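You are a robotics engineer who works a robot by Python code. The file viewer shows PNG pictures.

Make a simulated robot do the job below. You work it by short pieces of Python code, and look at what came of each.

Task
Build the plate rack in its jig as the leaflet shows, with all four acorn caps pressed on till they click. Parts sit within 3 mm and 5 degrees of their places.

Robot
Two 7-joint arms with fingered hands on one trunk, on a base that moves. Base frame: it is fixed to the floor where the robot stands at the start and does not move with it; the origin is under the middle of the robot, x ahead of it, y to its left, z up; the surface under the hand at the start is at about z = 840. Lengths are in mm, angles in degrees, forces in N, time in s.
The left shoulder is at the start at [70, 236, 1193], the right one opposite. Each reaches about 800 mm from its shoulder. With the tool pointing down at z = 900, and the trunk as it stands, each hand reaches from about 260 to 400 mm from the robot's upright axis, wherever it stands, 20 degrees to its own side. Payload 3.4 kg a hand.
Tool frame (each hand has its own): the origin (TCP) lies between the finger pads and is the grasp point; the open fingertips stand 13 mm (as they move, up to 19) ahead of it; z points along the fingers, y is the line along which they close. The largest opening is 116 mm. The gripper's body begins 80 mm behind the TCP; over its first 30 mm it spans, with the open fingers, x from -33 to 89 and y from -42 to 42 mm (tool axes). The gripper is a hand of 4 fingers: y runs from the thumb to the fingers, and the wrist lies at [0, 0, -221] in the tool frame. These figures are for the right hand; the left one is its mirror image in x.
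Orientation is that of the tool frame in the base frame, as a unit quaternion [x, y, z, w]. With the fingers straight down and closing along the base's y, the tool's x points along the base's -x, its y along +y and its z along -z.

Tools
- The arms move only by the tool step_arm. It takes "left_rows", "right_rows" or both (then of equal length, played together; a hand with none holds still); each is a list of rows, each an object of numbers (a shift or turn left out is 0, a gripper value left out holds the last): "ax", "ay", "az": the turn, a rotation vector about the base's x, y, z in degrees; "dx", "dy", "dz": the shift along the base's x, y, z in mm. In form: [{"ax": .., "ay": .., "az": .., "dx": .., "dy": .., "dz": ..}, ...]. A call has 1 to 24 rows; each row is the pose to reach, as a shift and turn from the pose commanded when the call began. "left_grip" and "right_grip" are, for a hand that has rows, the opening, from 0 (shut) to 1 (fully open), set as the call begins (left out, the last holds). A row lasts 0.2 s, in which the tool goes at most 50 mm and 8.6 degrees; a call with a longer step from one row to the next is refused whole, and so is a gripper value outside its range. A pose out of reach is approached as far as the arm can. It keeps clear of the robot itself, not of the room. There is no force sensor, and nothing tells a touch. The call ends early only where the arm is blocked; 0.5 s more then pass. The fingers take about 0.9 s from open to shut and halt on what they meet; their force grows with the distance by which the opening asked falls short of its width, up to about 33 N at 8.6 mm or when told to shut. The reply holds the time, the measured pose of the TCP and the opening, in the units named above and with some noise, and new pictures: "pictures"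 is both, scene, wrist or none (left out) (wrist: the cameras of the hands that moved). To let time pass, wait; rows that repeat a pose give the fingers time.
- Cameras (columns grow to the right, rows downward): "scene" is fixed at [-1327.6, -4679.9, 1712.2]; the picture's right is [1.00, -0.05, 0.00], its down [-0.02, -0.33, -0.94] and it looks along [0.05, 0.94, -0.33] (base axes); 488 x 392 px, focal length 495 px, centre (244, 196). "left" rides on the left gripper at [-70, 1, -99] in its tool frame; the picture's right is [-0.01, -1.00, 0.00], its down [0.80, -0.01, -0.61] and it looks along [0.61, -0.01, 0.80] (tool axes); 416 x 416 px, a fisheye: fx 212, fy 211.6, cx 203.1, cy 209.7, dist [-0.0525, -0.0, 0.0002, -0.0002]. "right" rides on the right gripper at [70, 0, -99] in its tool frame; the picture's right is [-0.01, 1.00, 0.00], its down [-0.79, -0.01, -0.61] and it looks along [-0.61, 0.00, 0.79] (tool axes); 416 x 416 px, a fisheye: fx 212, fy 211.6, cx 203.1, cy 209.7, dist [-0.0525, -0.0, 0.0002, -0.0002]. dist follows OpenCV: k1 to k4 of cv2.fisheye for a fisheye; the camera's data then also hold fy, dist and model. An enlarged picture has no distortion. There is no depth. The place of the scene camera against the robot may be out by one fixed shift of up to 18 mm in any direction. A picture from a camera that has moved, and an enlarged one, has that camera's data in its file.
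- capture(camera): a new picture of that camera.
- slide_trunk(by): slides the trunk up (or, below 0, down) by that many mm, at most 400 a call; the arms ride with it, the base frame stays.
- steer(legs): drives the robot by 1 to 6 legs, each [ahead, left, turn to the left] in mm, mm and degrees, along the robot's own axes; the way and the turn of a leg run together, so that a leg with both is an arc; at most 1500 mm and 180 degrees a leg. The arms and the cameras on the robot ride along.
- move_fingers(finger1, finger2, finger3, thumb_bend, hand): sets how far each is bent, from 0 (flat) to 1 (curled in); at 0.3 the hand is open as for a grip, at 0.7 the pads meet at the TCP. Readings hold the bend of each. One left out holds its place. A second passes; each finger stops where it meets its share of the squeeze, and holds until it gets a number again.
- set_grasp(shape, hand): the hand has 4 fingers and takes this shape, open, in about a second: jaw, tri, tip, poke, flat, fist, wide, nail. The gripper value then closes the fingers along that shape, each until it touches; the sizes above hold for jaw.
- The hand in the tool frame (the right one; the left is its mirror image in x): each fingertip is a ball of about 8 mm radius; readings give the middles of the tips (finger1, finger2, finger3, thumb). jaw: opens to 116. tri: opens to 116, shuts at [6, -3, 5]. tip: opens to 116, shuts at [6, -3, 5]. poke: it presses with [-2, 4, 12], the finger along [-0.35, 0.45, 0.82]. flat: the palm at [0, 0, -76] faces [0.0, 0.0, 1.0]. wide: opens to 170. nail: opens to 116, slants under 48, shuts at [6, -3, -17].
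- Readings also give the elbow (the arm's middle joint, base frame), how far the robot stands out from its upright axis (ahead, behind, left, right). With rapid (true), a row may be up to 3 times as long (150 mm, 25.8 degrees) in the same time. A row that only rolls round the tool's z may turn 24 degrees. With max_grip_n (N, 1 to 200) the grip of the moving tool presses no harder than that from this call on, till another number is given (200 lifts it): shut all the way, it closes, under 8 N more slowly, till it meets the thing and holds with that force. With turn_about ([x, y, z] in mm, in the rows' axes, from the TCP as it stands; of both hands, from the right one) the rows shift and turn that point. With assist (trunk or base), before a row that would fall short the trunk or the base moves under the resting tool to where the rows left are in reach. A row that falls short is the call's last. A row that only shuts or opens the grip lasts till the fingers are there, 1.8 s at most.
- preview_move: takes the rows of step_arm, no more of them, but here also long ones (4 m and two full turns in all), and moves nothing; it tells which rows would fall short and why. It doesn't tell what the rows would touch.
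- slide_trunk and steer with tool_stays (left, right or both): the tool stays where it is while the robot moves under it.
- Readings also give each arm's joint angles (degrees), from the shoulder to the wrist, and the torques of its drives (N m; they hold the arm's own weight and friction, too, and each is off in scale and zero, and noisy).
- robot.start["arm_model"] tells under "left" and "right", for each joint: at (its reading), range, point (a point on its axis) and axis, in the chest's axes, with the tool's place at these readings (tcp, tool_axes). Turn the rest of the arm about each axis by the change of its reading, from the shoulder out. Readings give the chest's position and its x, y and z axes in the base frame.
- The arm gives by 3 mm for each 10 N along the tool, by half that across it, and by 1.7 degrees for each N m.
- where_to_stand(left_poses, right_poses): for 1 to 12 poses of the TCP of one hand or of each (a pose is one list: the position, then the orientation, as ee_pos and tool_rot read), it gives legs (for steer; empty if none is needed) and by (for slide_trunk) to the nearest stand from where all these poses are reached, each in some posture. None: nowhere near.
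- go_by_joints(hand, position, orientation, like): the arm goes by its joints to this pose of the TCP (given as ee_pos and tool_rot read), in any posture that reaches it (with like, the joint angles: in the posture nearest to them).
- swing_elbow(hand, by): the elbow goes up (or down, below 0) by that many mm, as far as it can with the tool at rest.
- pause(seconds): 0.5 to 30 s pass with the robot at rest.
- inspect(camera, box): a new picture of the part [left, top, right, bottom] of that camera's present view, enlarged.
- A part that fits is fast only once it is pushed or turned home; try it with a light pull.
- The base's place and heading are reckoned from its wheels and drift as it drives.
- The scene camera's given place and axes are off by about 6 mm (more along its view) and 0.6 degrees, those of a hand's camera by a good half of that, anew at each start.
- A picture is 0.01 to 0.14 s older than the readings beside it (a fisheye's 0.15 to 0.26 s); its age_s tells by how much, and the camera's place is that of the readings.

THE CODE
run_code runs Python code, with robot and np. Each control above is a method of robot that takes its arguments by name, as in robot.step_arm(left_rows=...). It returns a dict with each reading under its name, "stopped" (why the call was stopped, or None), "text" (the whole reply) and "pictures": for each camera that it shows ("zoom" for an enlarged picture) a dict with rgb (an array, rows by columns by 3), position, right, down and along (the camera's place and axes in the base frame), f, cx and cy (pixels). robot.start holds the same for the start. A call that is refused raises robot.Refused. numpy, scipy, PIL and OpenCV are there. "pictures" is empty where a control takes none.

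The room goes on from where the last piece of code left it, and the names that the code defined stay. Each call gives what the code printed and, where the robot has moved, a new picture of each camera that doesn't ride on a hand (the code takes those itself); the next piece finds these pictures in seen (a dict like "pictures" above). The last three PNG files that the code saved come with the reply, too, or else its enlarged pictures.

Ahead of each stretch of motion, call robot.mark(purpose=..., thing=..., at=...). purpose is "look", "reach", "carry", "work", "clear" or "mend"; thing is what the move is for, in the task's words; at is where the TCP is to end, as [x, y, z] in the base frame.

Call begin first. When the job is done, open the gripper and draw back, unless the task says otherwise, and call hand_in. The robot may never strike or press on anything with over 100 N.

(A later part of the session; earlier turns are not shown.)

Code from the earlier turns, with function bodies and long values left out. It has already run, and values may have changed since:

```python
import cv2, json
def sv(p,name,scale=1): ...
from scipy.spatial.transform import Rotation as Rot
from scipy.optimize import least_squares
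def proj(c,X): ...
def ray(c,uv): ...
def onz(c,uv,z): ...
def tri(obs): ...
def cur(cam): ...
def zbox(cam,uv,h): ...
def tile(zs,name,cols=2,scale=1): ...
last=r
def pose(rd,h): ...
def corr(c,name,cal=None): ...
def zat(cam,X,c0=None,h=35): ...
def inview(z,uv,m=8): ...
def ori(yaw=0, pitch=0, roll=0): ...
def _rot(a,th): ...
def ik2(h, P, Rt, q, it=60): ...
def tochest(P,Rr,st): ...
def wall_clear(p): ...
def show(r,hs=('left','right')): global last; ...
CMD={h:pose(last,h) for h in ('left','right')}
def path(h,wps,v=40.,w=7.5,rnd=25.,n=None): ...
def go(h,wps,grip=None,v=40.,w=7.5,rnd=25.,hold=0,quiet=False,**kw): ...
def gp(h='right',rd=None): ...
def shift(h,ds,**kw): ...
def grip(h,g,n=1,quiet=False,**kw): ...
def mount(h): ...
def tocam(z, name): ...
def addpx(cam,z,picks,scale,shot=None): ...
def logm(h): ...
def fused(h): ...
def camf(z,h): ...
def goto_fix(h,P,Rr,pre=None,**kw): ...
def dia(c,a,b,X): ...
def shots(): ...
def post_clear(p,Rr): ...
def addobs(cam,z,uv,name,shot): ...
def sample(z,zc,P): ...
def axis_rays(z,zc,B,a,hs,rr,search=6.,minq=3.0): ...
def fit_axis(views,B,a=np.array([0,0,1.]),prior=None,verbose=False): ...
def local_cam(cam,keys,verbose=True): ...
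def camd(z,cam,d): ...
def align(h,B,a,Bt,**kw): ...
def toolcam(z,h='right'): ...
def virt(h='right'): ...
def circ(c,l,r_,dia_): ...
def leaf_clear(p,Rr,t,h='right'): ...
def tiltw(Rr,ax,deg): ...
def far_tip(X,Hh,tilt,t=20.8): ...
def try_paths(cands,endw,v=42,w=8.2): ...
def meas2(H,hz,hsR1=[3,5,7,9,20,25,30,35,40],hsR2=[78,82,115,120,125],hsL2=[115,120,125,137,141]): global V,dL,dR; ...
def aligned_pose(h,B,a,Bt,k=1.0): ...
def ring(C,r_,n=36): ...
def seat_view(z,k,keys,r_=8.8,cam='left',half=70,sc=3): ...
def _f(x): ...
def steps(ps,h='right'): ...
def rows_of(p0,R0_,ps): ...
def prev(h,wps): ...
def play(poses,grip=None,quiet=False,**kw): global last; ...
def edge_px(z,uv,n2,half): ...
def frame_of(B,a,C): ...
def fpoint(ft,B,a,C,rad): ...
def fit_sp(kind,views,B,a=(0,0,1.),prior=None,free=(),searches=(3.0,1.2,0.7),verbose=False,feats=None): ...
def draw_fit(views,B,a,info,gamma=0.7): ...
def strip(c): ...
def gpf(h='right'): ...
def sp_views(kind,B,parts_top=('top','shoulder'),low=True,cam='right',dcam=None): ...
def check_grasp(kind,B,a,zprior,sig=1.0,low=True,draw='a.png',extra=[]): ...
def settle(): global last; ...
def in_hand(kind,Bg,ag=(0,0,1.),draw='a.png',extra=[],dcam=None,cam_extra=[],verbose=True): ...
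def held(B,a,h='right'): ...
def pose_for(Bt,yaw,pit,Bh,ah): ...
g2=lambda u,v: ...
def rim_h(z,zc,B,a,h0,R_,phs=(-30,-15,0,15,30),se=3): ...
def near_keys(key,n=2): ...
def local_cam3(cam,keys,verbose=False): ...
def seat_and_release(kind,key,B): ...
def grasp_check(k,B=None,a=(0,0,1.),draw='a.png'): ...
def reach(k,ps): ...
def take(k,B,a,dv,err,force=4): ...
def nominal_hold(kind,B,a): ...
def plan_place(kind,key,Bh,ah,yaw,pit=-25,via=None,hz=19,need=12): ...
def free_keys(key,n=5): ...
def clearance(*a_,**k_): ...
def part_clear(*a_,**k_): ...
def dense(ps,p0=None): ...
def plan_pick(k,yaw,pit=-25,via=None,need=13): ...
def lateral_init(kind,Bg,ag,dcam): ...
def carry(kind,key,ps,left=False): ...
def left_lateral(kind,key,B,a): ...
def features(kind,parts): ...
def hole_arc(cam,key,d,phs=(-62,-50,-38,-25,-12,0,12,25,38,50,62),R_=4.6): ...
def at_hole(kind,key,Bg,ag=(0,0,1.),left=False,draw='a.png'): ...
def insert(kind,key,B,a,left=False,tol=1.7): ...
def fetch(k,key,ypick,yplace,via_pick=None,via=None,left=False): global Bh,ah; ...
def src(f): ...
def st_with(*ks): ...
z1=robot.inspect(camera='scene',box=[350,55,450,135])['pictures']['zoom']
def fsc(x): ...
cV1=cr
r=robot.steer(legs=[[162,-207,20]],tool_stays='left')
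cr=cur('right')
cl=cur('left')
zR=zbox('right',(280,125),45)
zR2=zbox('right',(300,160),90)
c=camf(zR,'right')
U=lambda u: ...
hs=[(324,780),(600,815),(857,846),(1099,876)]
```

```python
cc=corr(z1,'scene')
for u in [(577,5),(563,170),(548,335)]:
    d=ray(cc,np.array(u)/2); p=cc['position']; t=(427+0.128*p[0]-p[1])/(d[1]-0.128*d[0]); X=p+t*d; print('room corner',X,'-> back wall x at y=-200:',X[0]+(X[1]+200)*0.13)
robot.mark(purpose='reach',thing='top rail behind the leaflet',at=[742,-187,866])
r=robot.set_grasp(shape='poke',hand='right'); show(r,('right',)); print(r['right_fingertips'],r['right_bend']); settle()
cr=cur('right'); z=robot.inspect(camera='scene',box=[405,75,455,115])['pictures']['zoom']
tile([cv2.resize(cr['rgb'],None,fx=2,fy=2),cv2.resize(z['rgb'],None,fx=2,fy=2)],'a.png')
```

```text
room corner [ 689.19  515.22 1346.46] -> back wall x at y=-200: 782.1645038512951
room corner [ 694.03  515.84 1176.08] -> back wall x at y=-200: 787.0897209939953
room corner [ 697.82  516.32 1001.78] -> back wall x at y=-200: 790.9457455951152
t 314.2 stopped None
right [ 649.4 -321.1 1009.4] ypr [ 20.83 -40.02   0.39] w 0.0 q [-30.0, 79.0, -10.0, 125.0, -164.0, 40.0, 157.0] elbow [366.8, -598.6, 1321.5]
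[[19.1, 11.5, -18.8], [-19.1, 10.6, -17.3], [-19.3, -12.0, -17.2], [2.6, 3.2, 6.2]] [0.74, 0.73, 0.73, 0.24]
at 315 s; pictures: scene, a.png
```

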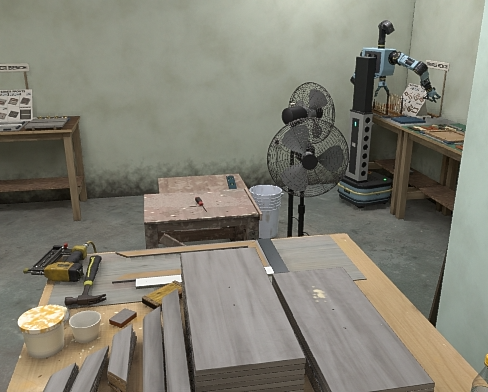

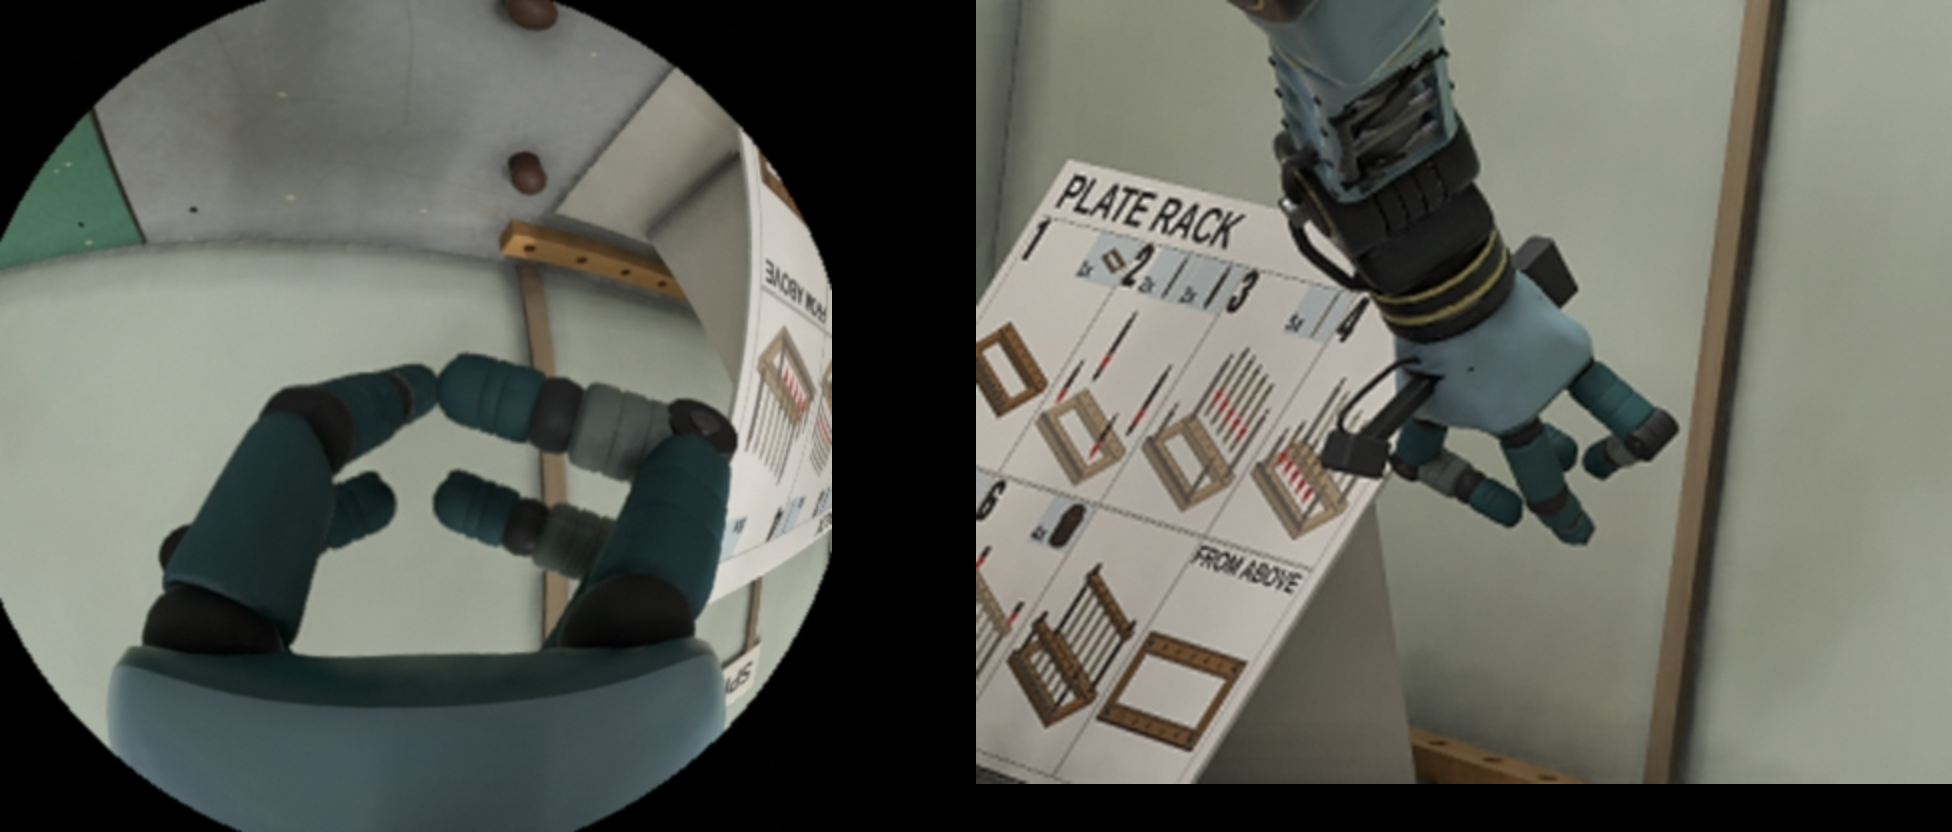

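```python
TH=np.array([2.6,3.2,6.2])
def body_spheres():
    S=[]
    for x in (-21,0,21):
        for y in (-30,-10,10,30):
            for z in (-88,-108): S.append([x,y,z,13])
    S+=[[-38,0,-95,12],[-38,0,-112,12],[50,0,-105,12],[75,0,-102,20],[0,0,-130,42],[0,0,-160,42],[0,0,-190,48],[0,0,-221,48],[-48,0,-128,22],[0,45,-128,20]]
    return S
def poke_spheres():
    S=[]
    for tip,kn,ba in [((19,11.5,-18.8),(19,52,-40),(19,30,-77)),((-19,11,-17.3),(-19,52,-40),(-19,30,-77)),((-19,-12,-17.2),(-19,-52,-40),(-19,-30,-77)),(TH,(17,-22,-30),(19,-30,-77))]:
        A=np.r_[tip,8.];B=np.r_[kn,11.];C=np.r_[ba,12.]
        S+=[A+(B-A)*s for s in np.linspace(0,1,8)]+[B+(C-B)*s for s in np.linspace(0.2,1,5)]+[B+[0,0,0,3]]
    return np.array(S+body_spheres(),float)
def segd(W,A,B):
    A=np.array(A,float);B=np.array(B,float); t=np.clip((W-A)@(B-A)/((B-A)@(B-A)),0,1); return np.linalg.norm(W-A-t[:,None]*(B-A),axis=1)
LF0=np.array([514.,-218,844]); LFu=np.array([148.,22,259]); LFv=np.array([-55.,420,0])
def leafd(W):
    u=LFu/np.linalg.norm(LFu); v=LFv/np.linalg.norm(LFv); D=W-LF0
    a_=np.clip(D@u,0,np.linalg.norm(LFu)); b_=np.clip(D@v,0,np.linalg.norm(LFv)); return np.linalg.norm(D-a_[:,None]*u-b_[:,None]*v,axis=1)-3
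CAPS={'a':(576,-298),'b':(677,-233)}
def env(W,r_):
    o={'wall':(795-0.135*(W[:,1]+200)-W[:,0])*0.99-r_,'post':segd(W,(784,-159,840),(784,-159,1300))-11-r_,'leaf':leafd(W)-r_}
    for k,c_ in CAPS.items(): o['cap'+k]=segd(W,(*c_,850),(*c_,858))-13-r_
    return {k:round(float(v.min()),1) for k,v in o.items()}
PS=poke_spheres(); T0=np.array([742.3,-187.3,861.]); res=[]
for yaw in range(20,91,10):
    for pit in (-15,-25,-35):
        for rol in (-20,-10,0,10,20):
            Rr=ori(yaw,pit,rol); W=T0+Rr.apply(PS[:,:3]-TH); e=env(W,PS[:,3]); far=np.linalg.norm(PS[:,:3]-TH,axis=1)>22
            e['low']=round(float((W[far,2]-PS[far,3]).min()-854),1); res.append((min(min(e['wall'],e['post'],e['leaf']/2,e['capb']),e['low']*1.8),yaw,pit,rol,e))
for x in sorted(res,key=lambda x:-x[0])[:8]: print(x)
```

```text
(12.96, 30, -35, 10, {'wall': 15.5, 'post': 27.6, 'leaf': 34.5, 'capa': 60.3, 'capb': 31.9, 'low': 7.2})
(12.6, 20, -25, 20, {'wall': 13.1, 'post': 22.8, 'leaf': 52.3, 'capa': 74.2, 'capb': 31.9, 'low': 7.0})
(9.65, 40, -35, 0, {'wall': 14.4, 'post': 28.0, 'leaf': 19.3, 'capa': 62.4, 'capb': 31.5, 'low': 9.5})
(8.8, 30, -25, 10, {'wall': 8.8, 'post': 22.0, 'leaf': 30.8, 'capa': 79.6, 'capb': 36.6, 'low': 10.0})
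(8.55, 70, -35, -20, {'wall': 12.9, 'post': 26.2, 'leaf': 17.1, 'capa': 72.0, 'capb': 15.7, 'low': 5.5})
(8.4, 20, -15, 10, {'wall': 8.4, 'post': 16.2, 'leaf': 19.8, 'capa': 99.3, 'capb': 36.3, 'low': 12.4})
(8.3, 60, -35, -10, {'wall': 8.3, 'post': 24.8, 'leaf': 25.0, 'capa': 72.6, 'capb': 22.6, 'low': 8.6})
(8.1, 20, -35, 20, {'wall': 18.5, 'post': 28.2, 'leaf': 48.9, 'capa': 56.0, 'capb': 28.2, 'low': 4.5})
at 315 s; pictures: none, as the robot has not moved
```

```python
Rd=ori(26,-31,14); print('thumb dir',Rd.apply([-0.35,0.45,0.82]))
ST=(127.7,-150.5,20.9,189.5)
def armchk(ps,h='right',q=None,st=None):
    st=st or ST; q=np.array(last[h+'_joint angles']) if q is None else q; o=[]
    Rz=_rot(np.array([0,0,1.]),np.radians(st[2]))
    for p,Rr in ps:
        q,n,mg,Pn=ik2(h,*tochest(p,Rr,st),q,it=14); Wp=np.array([Rz@x+[st[0]+3,st[1]-2,1193.7+st[3]] for x in Pn])
        fa=np.array([Wp[3]+(Wp[5]-Wp[3])*t for t in np.linspace(0,1,10)]); o.append((q.copy(),n,mg.min(),Wp[3],fa))
    return o
Ph=T0+[-8,-5,24]-Rd.apply(TH)
ps=path('right',[(Ph+[-22,-45,45],Rd),(Ph,Rd)],v=30,rnd=30)
E=[env(p+Rr.apply(PS[:,:3]),PS[:,3]) for p,Rr in ps]; print(len(ps),{k:min(e[k] for e in E) for k in E[0]})
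A=armchk(ps); print('forearm to leaflet',min(leafd(a[4]).min() for a in A)-50,np.round(A[-1][0]),A[-1][3],prev('right',ps)[:200])
robot.mark(purpose='reach',thing='top rail behind the leaflet',at=(T0-Rd.apply(TH)).round().tolist())
play({'right':ps}); settle()
cr=cur('right'); z=zat('right',T0,cr,70); zs=robot.inspect(camera='scene',box=[410,85,450,125])['pictures']['zoom']; zH=z
tile([cv2.resize(cr['rgb'],None,fx=1.5,fy=1.5),cv2.resize(zs['rgb'],None,fx=1.5,fy=1.5)],'a.png'); sv(z,'b.png',3)
```

```text
thumb dir [ 0.31  0.86 -0.41]
9 {'wall': 22.6, 'post': 34.8, 'leaf': 25.7, 'capa': 74.6, 'capb': 37.9}
forearm to leaflet 42.89483977656738 [  24.   42.  -47.   74. -121.   37.   97.] [ 437.54 -464.48 1194.09] every row is in reach
t 317.0 stopped None
right [ 735.6 -197.5  893. ] ypr [ 26.11 -31.15  14.05] w 0.0 q [22.0, 40.0, -41.0, 74.0, -123.0, 40.0, 94.0] elbow [426.6, -459.9, 1187.7]
  meas-cmd [-0.3  -0.85  2.17] [ 0.11 -0.12  0.14] tips [[19.2, 13.0, -21.5], [-18.2, 13.0, -21.4], [-18.2, -12.1, -21.2], [1.7, 0.7, 6.0]]
at 317 s; pictures: scene, a.png, b.png
```

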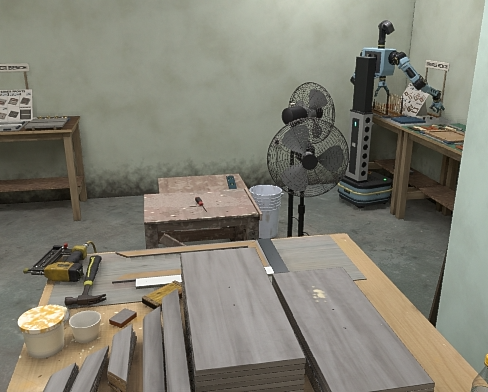

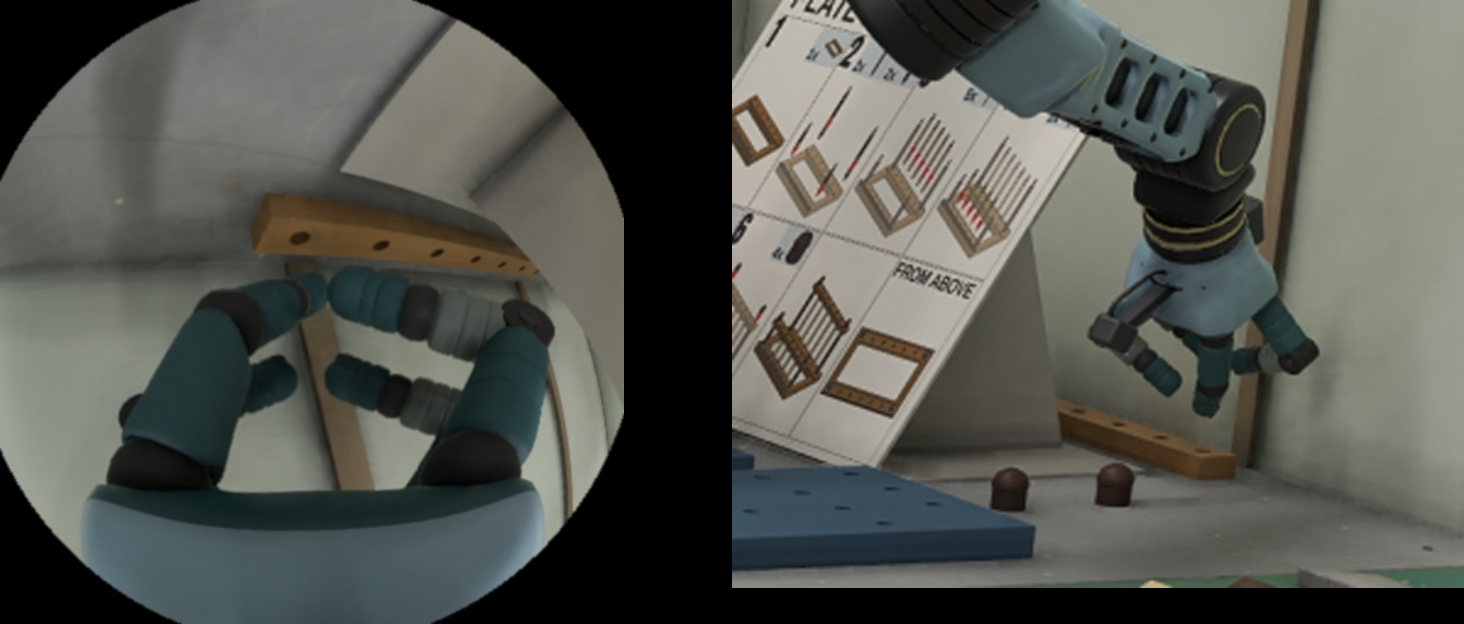

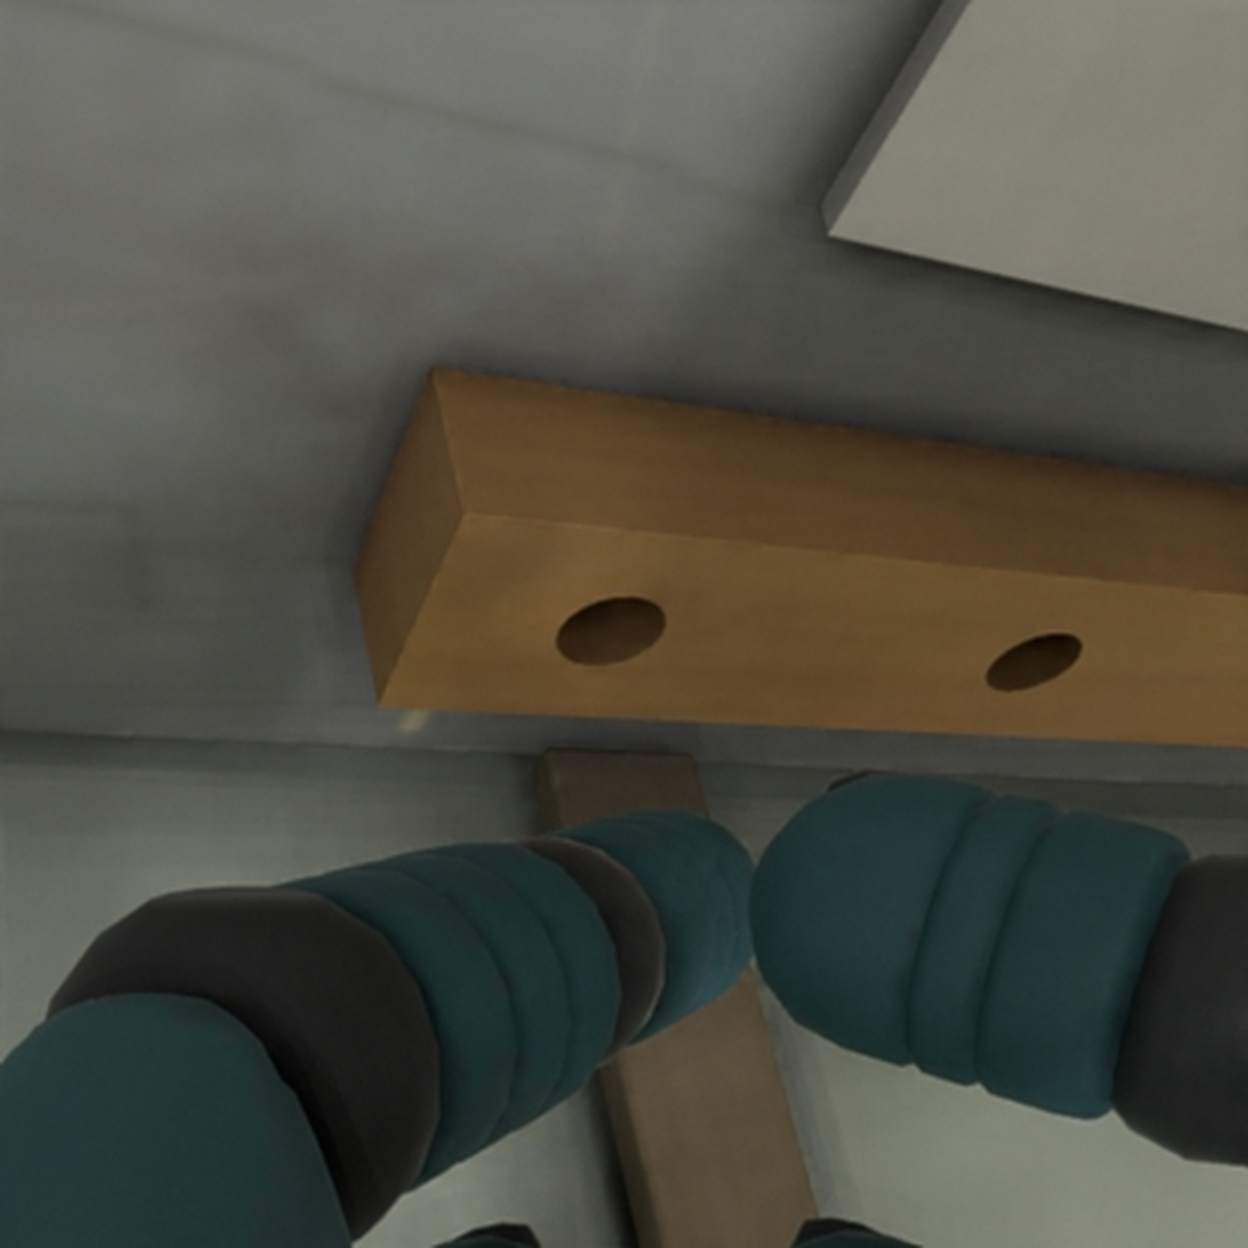

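```python
c2=camf(zH,'right'); print(c2['position'])
for n,u1,u2 in [('h0',(324,780),(611,630)),('h1',(600,815),(1034,662)),('ft',(255,709),(465,514)),('fb',(248,625),(433,369)),('bt',(182,817),(379,706)),('post',(266,868),(546,749)),('plate',(486,553),(829,236))]:
    print(n,tri([(c,U(u1)),(c2,U(u2))]))
for zz in (853,854,855,856):
    Hs=onz(c2,U([(611,630),(1034,662)]),zz); print(zz,Hs,np.linalg.norm(Hs[1]-Hs[0]), 'width',np.linalg.norm(onz(c2,U((465,514)),zz)-onz(c2,U((379,706)),zz)))
tp=[np.array(robot.pause(seconds=0.5)['right_fingertips'])[3] for i in range(1)]
pf,Rr,_=fused('right'); TH=(np.array([1.7,0.7,6.0])+tp[0])/2; tw=pf+Rr.apply(TH); print('thumb',TH,tw,(proj(c2,tw)+0.5)*3-0.5,'radius px',8*c2['f']*3/np.linalg.norm(tw-c2['position']))
print(last['right_joint torques'])
```

```text
[ 650.22 -267.12  936.68]
h0 (array([ 732.33, -196.5 ,  863.7 ]), [0.16, 0.16])
h1 (array([ 735.83, -138.31,  853.58]), [0.04, 0.04])
ft (array([ 729.9 , -209.73,  857.21]), [0.12, 0.12])
fb (array([ 729.86, -209.62,  843.02]), [0.11, 0.11])
bt (array([ 751.24, -207.82,  859.91]), [0.13, 0.13])
post (array([ 779.69, -169.76,  841.32]), [0.52, 0.52])
plate (array([ 708.8 , -184.79,  841.06]), [0.17, 0.17])
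853 [[ 744.24 -186.4   853.  ]
 [ 736.48 -137.37  853.  ]] 49.64582586135757 width 26.583743780953807
854 [[ 743.12 -187.37  854.  ]
 [ 735.45 -138.92  854.  ]] 49.05257830987409 width 26.266078788304497
855 [[ 742.   -188.33  855.  ]
 [ 734.42 -140.47  855.  ]] 48.45933075839057 width 25.94841379565519
856 [[ 740.87 -189.3   856.  ]
 [ 733.39 -142.02  856.  ]] 47.866083206907064 width 25.630748803005886
thumb [1.7 0.7 6. ] [ 735.52 -194.85  886.55] [672.8  904.66] radius px 103.7703614609704
[9.27, 4.4, 4.6, 3.18, 0.1, -0.41, 0.06]
at 318 s; pictures: scene
```

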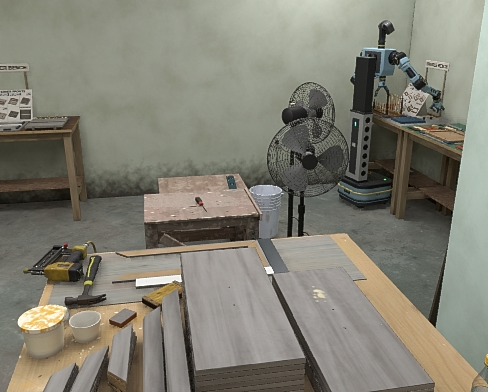

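```python
Hr=np.array([741.2,-189.0,855.7]); d=Hr+[0,0,6.5]-tw
p,Rc=CMD['right']; tq0=np.array(last['right_joint torques'])
play({'right':[(p+[d[0]*.6,d[1]*.6,-8],Rc),(p+[d[0],d[1],-16],Rc),(p+d+[0,0,3],Rc),(p+d,Rc),(p+d-[0,0,2.5],Rc)]}); settle()
print(np.array(last['right_joint torques'])-tq0, last['right_fingertips'],last['right_bend'])
cr=cur('right'); z=zat('right',Hr,cr,60); zs=robot.inspect(camera='scene',box=[418,98,446,122])['pictures']['zoom']
tile([cv2.resize(z['rgb'],None,fx=2,fy=2),cv2.resize(zs['rgb'],None,fx=2,fy=2)],'a.png'); zP=z
pf,Rr,_=fused('right'); print(pf+Rr.apply(last['right_fingertips'][3]))
```

```text
t 319.5 stopped None
right [ 741.3 -190.5  865.6] ypr [ 26.15 -31.13  13.93] w 0.0 q [24.0, 35.0, -42.0, 65.0, -121.0, 36.0, 88.0] elbow [431.6, -441.8, 1177.0]
  meas-cmd [-0.28  0.29  1.62] [-0.   -0.14  0.11] tips [[19.2, 13.0, -21.5], [-18.2, 13.0, -21.4], [-18.2, -12.1, -21.2], [0.7, 1.6, 4.8]]
[-1.48 -0.11 -1.5  -1.41 -0.26  0.42  0.  ] [[19.2, 13.0, -21.5], [-18.2, 13.0, -21.4], [-18.2, -12.1, -21.2], [0.7, 1.6, 4.8]] [0.73, 0.73, 0.73, 0.3]
[ 741.09 -187.16  860.9 ]
at 320 s; pictures: scene, a.png
```

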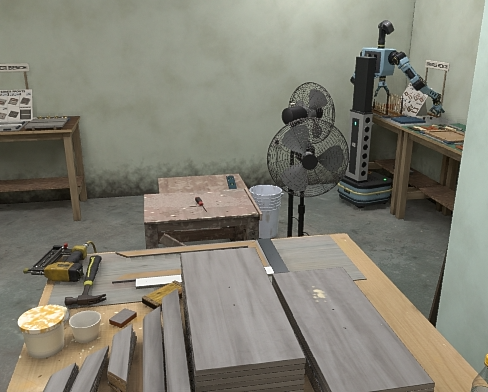

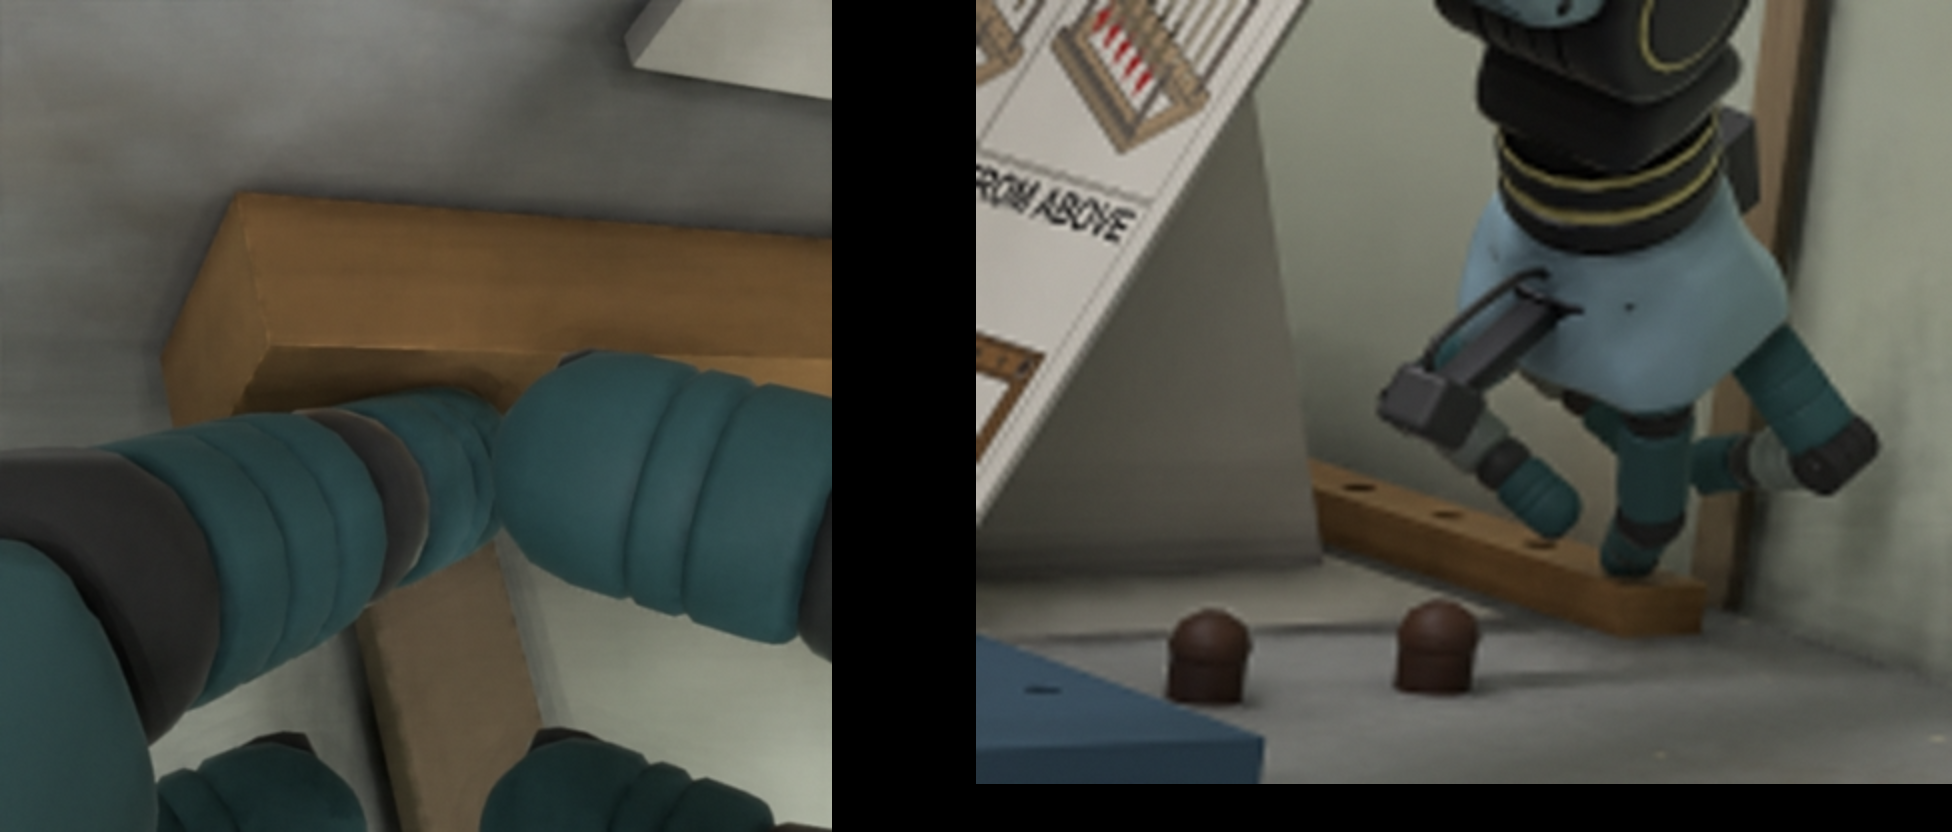

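```python
def tractrix(W,Lc):
    P=Hr[:2].copy(); u=np.array([-0.159,0.987]); Q=P+u*Lc; m1=m2=99
    for A,B in zip([P]+W[:-1],W):
        for t in np.linspace(0,1,60):
            P=np.array(A)*(1-t)+np.array(B)*t; u=(Q-P)/np.linalg.norm(Q-P); Q=P+u*Lc; n=np.array([u[1],-u[0]])
            m1=min(m1,(P-[706.5,-187])@n-13); m2=min(m2,(P-[677,-233])@n-13-12.5)
    return np.round(P+u*144,1),np.round(P+u*307,1),round(np.degrees(np.arctan2(-u[0],u[1])),1),round(m1,1),round(m2,1)
for W in ([(741,-259),(724,-449)],[(738,-259),(722,-449)],[(744,-259),(718,-455)],[(741,-259),(728,-449)]):
    print(W,[tractrix(W,Lc) for Lc in (198,215)])
p,Rc=CMD['right']; P0=p-Hr*[1,1,0]
robot.mark(purpose='work',thing='draw the top rail out from behind the leaflet',at=(P0+[722,-452,0]).round().tolist())
go('right',[(P0+[742,-197,-1.0],Rc),(P0+[742,-259,-1.0],Rc)],v=16); settle()
print(np.array(last['right_joint torques'])-tq0,last['right_bend'])
cr=cur('right'); z=zat('right',np.array([742,-259,855.7]),cr,60); zs=robot.inspect(camera='scene',box=[418,98,446,122])['pictures']['zoom']
tile([cv2.resize(z['rgb'],None,fx=2,fy=2),cv2.resize(zs['rgb'],None,fx=2,fy=2)],'a.png')
```

```text
[(741, -259), (724, -449)] [(array([ 725.7, -305. ]), array([ 727.6, -142. ]), np.float64(-0.7), np.float64(6.7), np.float64(24.0)), (array([ 724.6, -305. ]), array([ 725.4, -142. ]), np.float64(-0.3), np.float64(5.2), np.float64(22.5))]
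[(738, -259), (722, -449)] [(array([ 723.9, -305. ]), array([ 726.1, -142. ]), np.float64(-0.8), np.float64(5.3), np.float64(22.4)), (array([ 722.9, -305. ]), array([ 723.9, -142. ]), np.float64(-0.4), np.float64(3.7), np.float64(20.9))]
[(744, -259), (718, -455)] [(array([ 723.2, -311.1]), array([ 729.1, -148.2]), np.float64(-2.1), np.float64(7.0), np.float64(23.4)), (array([ 722. , -311.1]), array([ 726.5, -148.1]), np.float64(-1.6), np.float64(5.2), np.float64(21.6))]
[(741, -259), (728, -449)] [(array([ 727.8, -305. ]), array([ 727.7, -142. ]), np.float64(0.1), np.float64(7.4), np.float64(25.2)), (array([ 726.9, -305. ]), array([ 725.6, -142. ]), np.float64(0.5), np.float64(6.0), np.float64(23.8))]
t 322.0 stopped None
right [ 742.8 -259.2  866.1] ypr [ 26.08 -31.42  14.14] w 0.0 q [19.0, 43.0, -39.0, 66.0, -109.0, 36.0, 77.0] elbow [422.5, -475.7, 1191.3]
  meas-cmd [0.42 1.59 3.12] [ 0.29 -0.33  0.15] tips [[19.2, 13.0, -21.5], [-18.2, 13.0, -21.4], [-18.2, -12.1, -21.2], [1.5, -0.4, 5.8]]
[-4.2   2.34 -2.29 -2.95 -0.51  0.92  0.02] [0.73, 0.73, 0.73, 0.29]
at 323 s; pictures: scene, a.png
```

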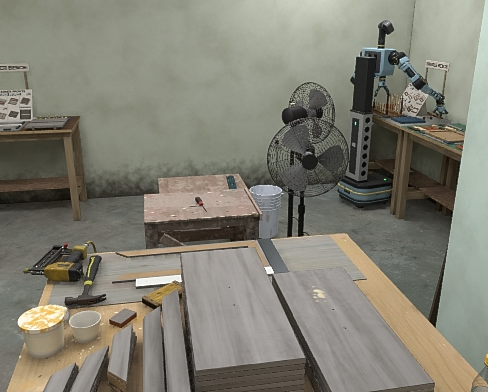

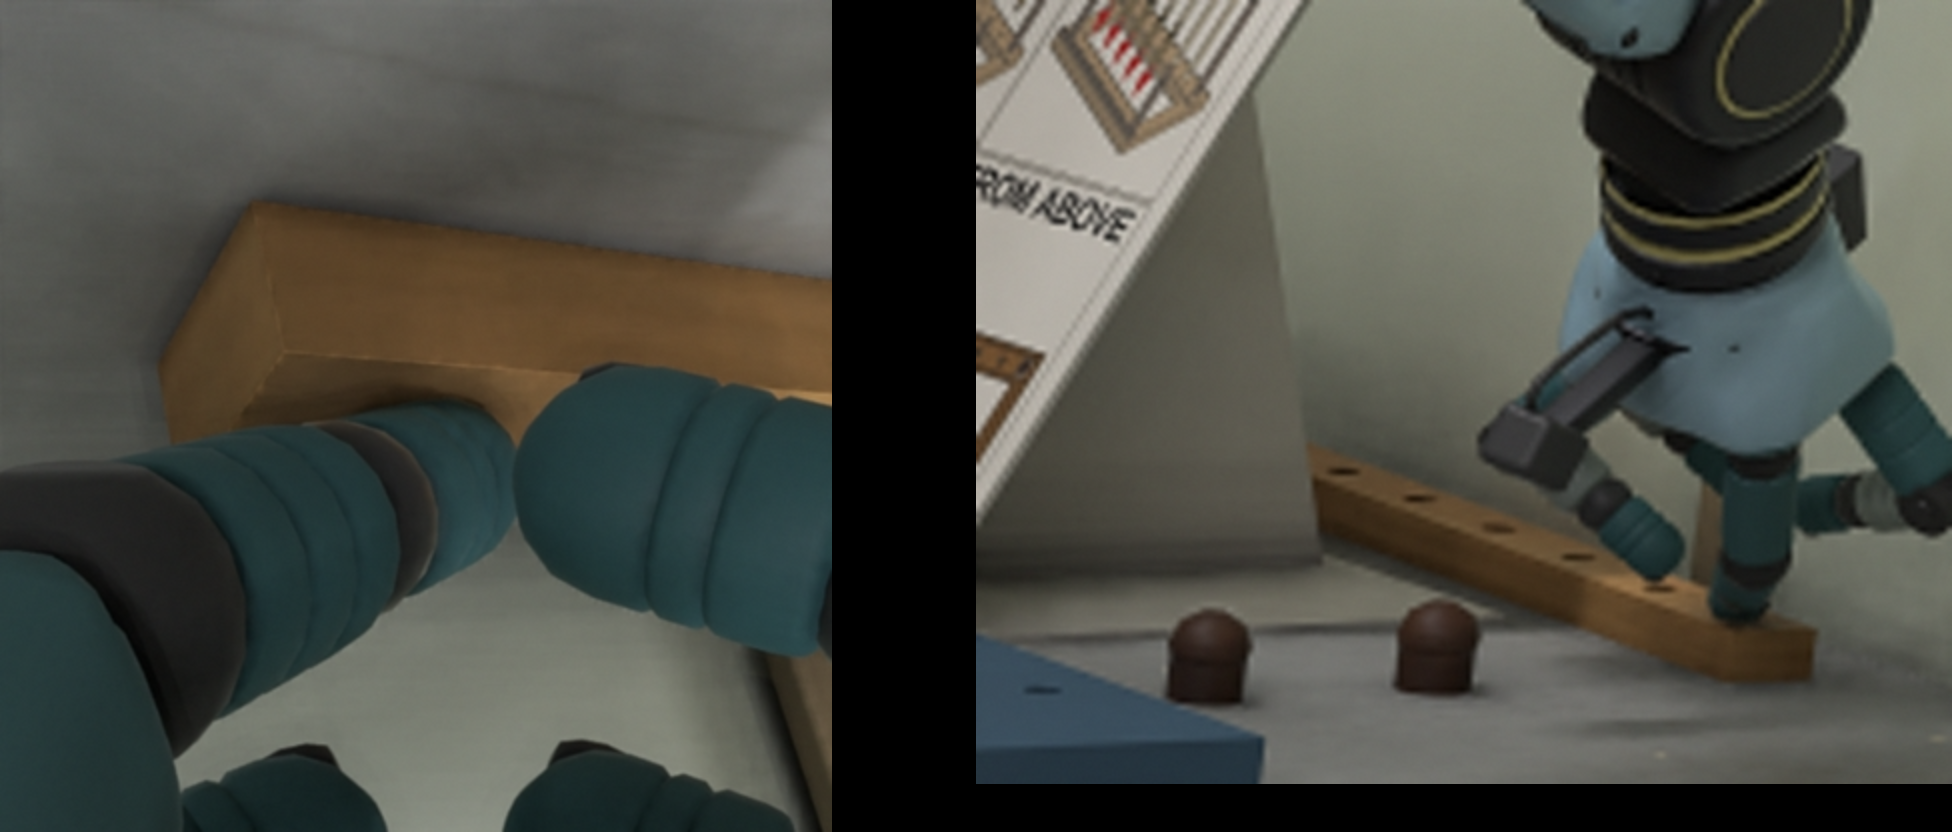

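```python
print('sample stand',onz(corr(cV1,'right'),np.array([[140,398],[100,378],[215,345]])/2,845))
go('right',[(P0+[722,-453,-1.0],Rc)],v=26,quiet=True)
robot.mark(purpose='clear',thing='top rail',at=(P0+[712,-445,60]).round().tolist())
go('right',[(P0+[722,-453,15],Rc),(P0+[712,-445,55],Rc)],v=25); settle()
cr=cur('right'); zs=robot.inspect(camera='scene',box=[415,92,460,128])['pictures']['zoom']
tile([cv2.resize(cr['rgb'],None,fx=2,fy=2),cv2.resize(zs['rgb'],None,fx=2,fy=2)],'a.png')
zD=zat('right',np.array([722,-400,855.]),cr,95); sv(zD,'b.png',3)
```

```text
sample stand [[ 879.26 -814.99  845.  ]
 [ 753.42 -817.83  845.  ]
 [ 675.96 -551.06  845.  ]]
t 327.2 stopped None
right [ 712.6 -447.6  919.8] ypr [ 25.98 -31.25  14.07] w 0.0 q [-6.0, 66.0, -20.0, 74.0, -73.0, 38.0, 49.0] elbow [376.0, -571.4, 1262.6]
  meas-cmd [ 0.22 -0.81  0.82] [ 0.16 -0.2   0.01] tips [[19.2, 13.0, -21.5], [-18.2, 13.0, -21.4], [-18.2, -12.1, -21.2], [1.6, -0.4, 6.3]]
at 328 s; pictures: scene, a.png, b.png
```

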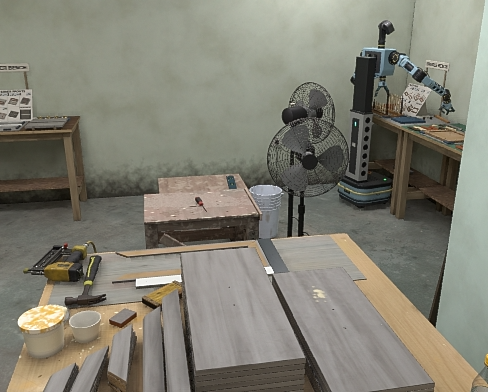

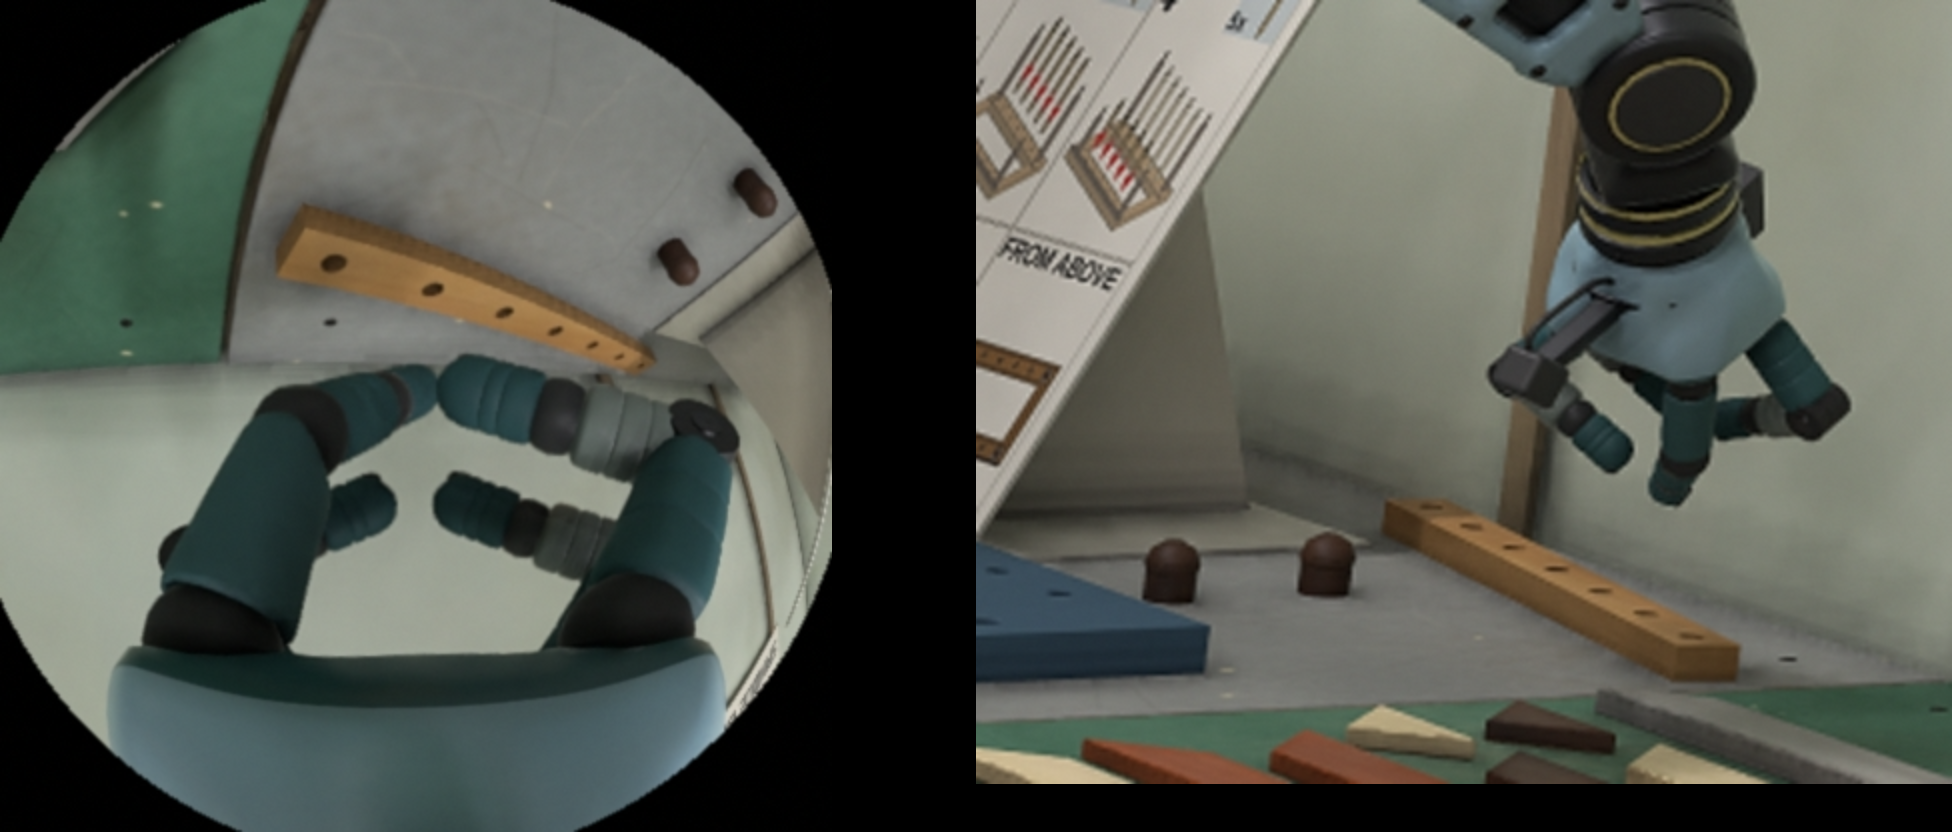

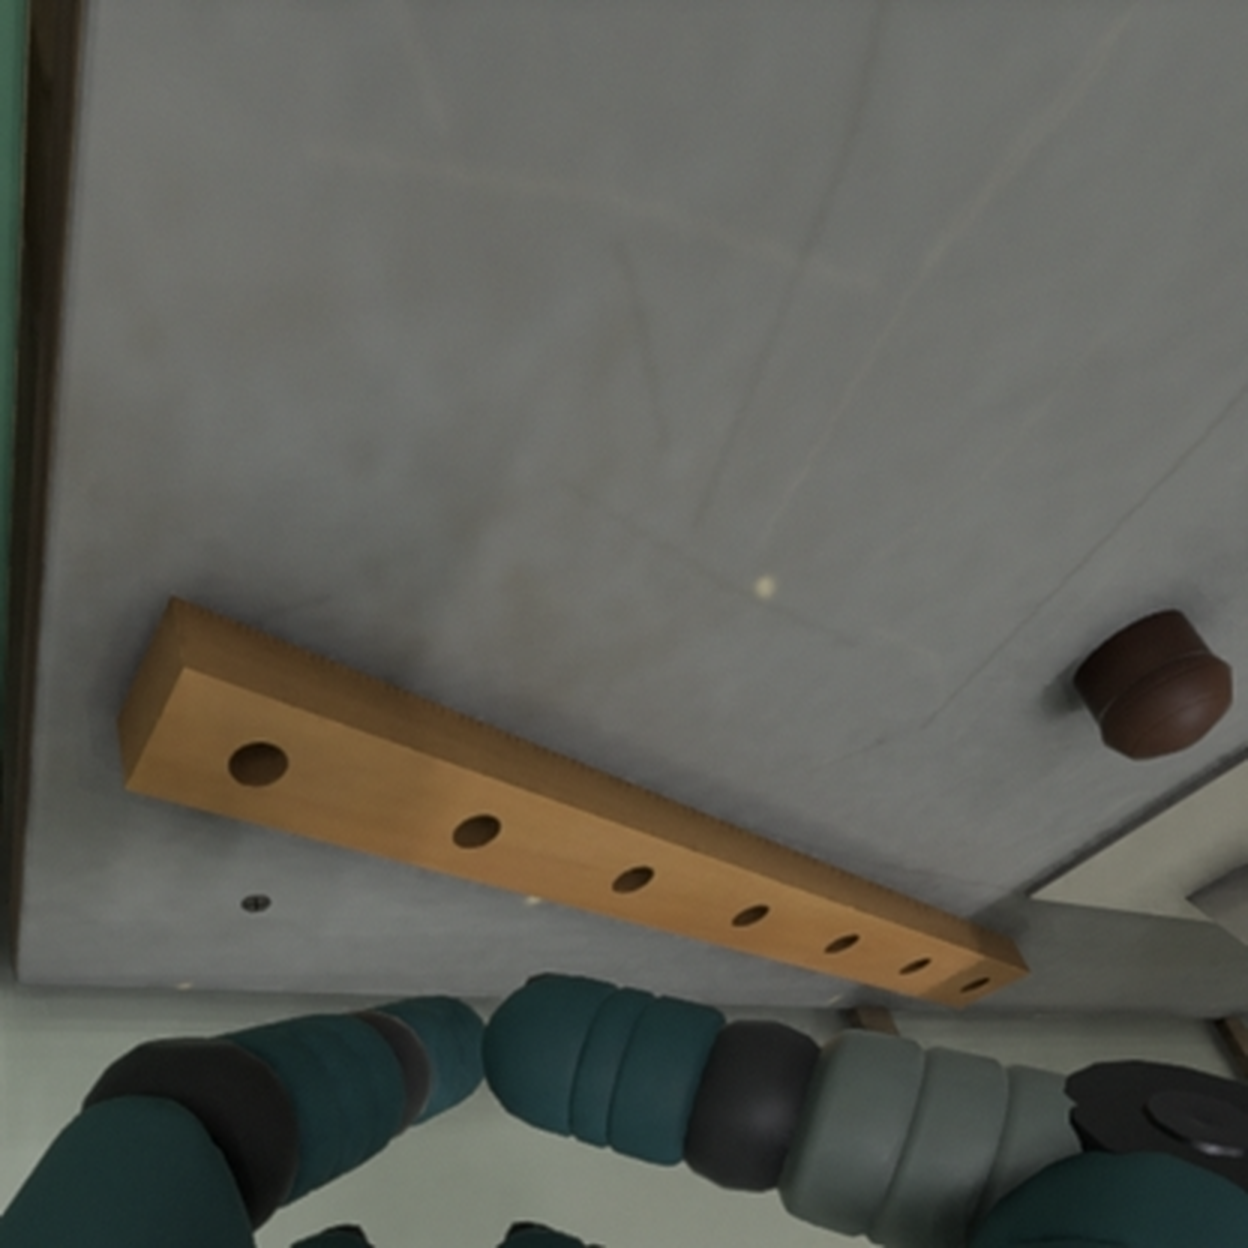

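```python
RD=dict(Rh=4.6,W=13.0,T=14.0,E=163.0); PIT=48.06
# rail frame: x along (hole 0 -> hole 6), y across, z up; origin mid of top face
def rail_pt(ft,d):
    t=ft[0]
    if t=='h': ph=np.radians(ft[2]); return np.array([(ft[1]-3)*PIT+d['Rh']*np.cos(ph),d['Rh']*np.sin(ph),0]),np.array([-np.sin(ph),np.cos(ph),0])
    if t=='l': return np.array([ft[1],ft[2]*d['W'],-ft[3]*d['T']]),np.array([1.,0,0])
    if t=='e': return np.array([ft[1]*d['E'],ft[2],-ft[3]*d['T']]),np.array([0,1.,0])
    if t=='v': return np.array([ft[1]*d['E'],ft[2]*d['W'],-ft[3]]),np.array([0,0,1.])
def handpix(z,uv,r_=5):
    x,y=int(round(uv[0])),int(round(uv[1])); p=z['rgb'][max(0,y-r_):y+r_+1,max(0,x-r_):x+r_+1].astype(float)
    return p.size==0 or ((p[...,1]>1.22*p[...,0]+3)&(p[...,2]>1.15*p[...,0])).mean()>0.1
def rail_views(cam,C,Rm,idx,cf=None,span=21,c0=None):
    c0=c0 or cur(cam); dp=fused(cam)[2]; cf=cf or (lambda z: camd(z,cam,dp)); V=[]; cc=cf(c0); Cl=Rm.inv().apply(cc['position']-C)
    for i in idx:
        s0=(i-3)*PIT; X=C+Rm.apply([s0,0,0]); uv=proj(cc,X)
        if np.hypot(uv[0]-c0['cx'],uv[1]-c0['cy'])>215 or not inview(c0,uv,3): continue
        z=zbox(cam,uv,max(16,span*212/np.linalg.norm(X-cc['position']))); F=[('h',i,ph) for ph in range(0,360,24)]
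        ss=[s0+k for k in (-15,-8,0,8,15)]
        for sg in (1,-1):
            F+=[('l',s,sg,0) for s in ss]
            if Cl[1]*sg>35: F+=[('l',s,sg,1) for s in ss]
        if i in (0,6):
            sg=1 if i==6 else -1; F+=[('e',sg,y,0) for y in (-9,-4,0,4,9)]
            if Cl[0]*sg>185: F+=[('e',sg,y,1) for y in (-9,-4,0,4,9)]
        V.append((z,cf(z),F))
    return V
def fit_body(ptf,dims,views,C,Rm,prior=None,free=(),searches=(3.0,1.2,0.7),verbose=True,sig=0.1):
    free=list(free); x=np.r_[np.zeros(6),[dims[k] for k in free]]; x0=x.copy()
    def un(x):
        d=dict(dims); d.update(zip(free,x[6:])); return C+x[:3],Rm*Rot.from_rotvec(x[3:6]/100),d
    for se in searches:
        Cc,Rc,d=un(x); M=[]
        for z,zc,F in views:
            for ft in F:
                Pl,Tl=ptf(ft,d); P=Cc+Rc.apply(Pl); tg=Rc.apply(Tl); uv=proj(zc,P)
                if not inview(z,uv,6): continue
                t2=proj(zc,P+0.1*tg)-uv; t2/=np.linalg.norm(t2); n2=np.array([t2[1],-t2[0]])
                vd=(P-zc['position']); vd/=np.linalg.norm(vd); n3=np.cross(vd,tg); n3/=np.linalg.norm(n3); px=abs((proj(zc,P+0.1*n3)-uv)@n2)*10
                e=edge_px(z,uv,n2,max(se*px,3.5))
                if e is not None and not handpix(z,e[0]): M.append((zc,None,ft,e[0],n2,px,z))
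        def f(x):
            Cc,Rc,d=un(x); Rx=Rc.as_matrix()
            e=[(proj(zc,Cc+Rx@ptf(ft,d)[0])-t)@n2/px/np.hypot(sig,0.4/px) for zc,_,ft,t,n2,px,_ in M]
            return np.r_[e,x[:6]/20,(x[6:]-x0[6:])/1.0]
        def g(x):
            e=f(x); n=len(M); e[:n]=np.sign(e[:n])*np.sqrt(2*np.log1p(e[:n]**2/2)) if se<2 else np.sign(e[:n])*np.sqrt(2*(np.sqrt(1+e[:n]**2)-1))
            return np.r_[e,prior(*un(x)[:2])] if prior else e
        sol=least_squares(g,x,max_nfev=40); x=sol.x
    Cc,Rc,d=un(x); e=f(x)[:len(M)]; sd=np.sqrt(np.diag(np.linalg.pinv(sol.jac.T@sol.jac)))
    info=dict(n=len(M),inl=int((np.abs(e)<2.5).sum()),d=d,M=M,e=e,sd=sd)
    if verbose: print('fit',Cc,'yaw,pitch,roll',Rc.as_euler('ZYX',degrees=True),info['inl'],'/',info['n'],{k:round(float(d[k]),2) for k in free},'sd',sd[:3],np.degrees(sd[3:6]/100))
    return Cc,Rc,info
cD=camf(zD,'right'); hs=U([(258,764),(477,831),(633,879),(751,915),(842,943),(915,966),(975,984)]); Hs=onz(cD,hs,855); print(Hs,np.linalg.norm(np.diff(Hs,axis=0),axis=1))
u=Hs[6]-Hs[0]; C2=Hs[3]; R2=Rot.from_euler('z',np.arctan2(u[1],u[0]))
V=rail_views('right',C2,R2,range(7))
C2,R2,info=fit_body(rail_pt,RD,V,C2,R2,free=('Rh','W','T','E'),prior=lambda C,R_:np.degrees(R_.apply([0,0,1])[:2])/0.3)
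tile(draw_fit(V,None,None,info),'a.png',cols=4)
```

```text
[[ 725.7  -456.74  855.  ]
 [ 727.62 -408.97  855.  ]
 [ 729.6  -361.42  855.  ]
 [ 731.5  -313.7   855.  ]
 [ 733.47 -266.39  855.  ]
 [ 735.67 -218.62  855.  ]
 [ 737.44 -171.54  855.  ]] [47.81 47.59 47.76 47.36 47.81 47.11]
fit [ 732.46 -312.25  854.51] yaw,pitch,roll [87.54  0.03  0.26] 224 / 224 {'Rh': 4.93, 'W': 13.06, 'T': 14.78, 'E': 162.16} sd [0.06 0.09 0.07] [0.18 0.02 0.02]
at 328 s; pictures: a.png
```

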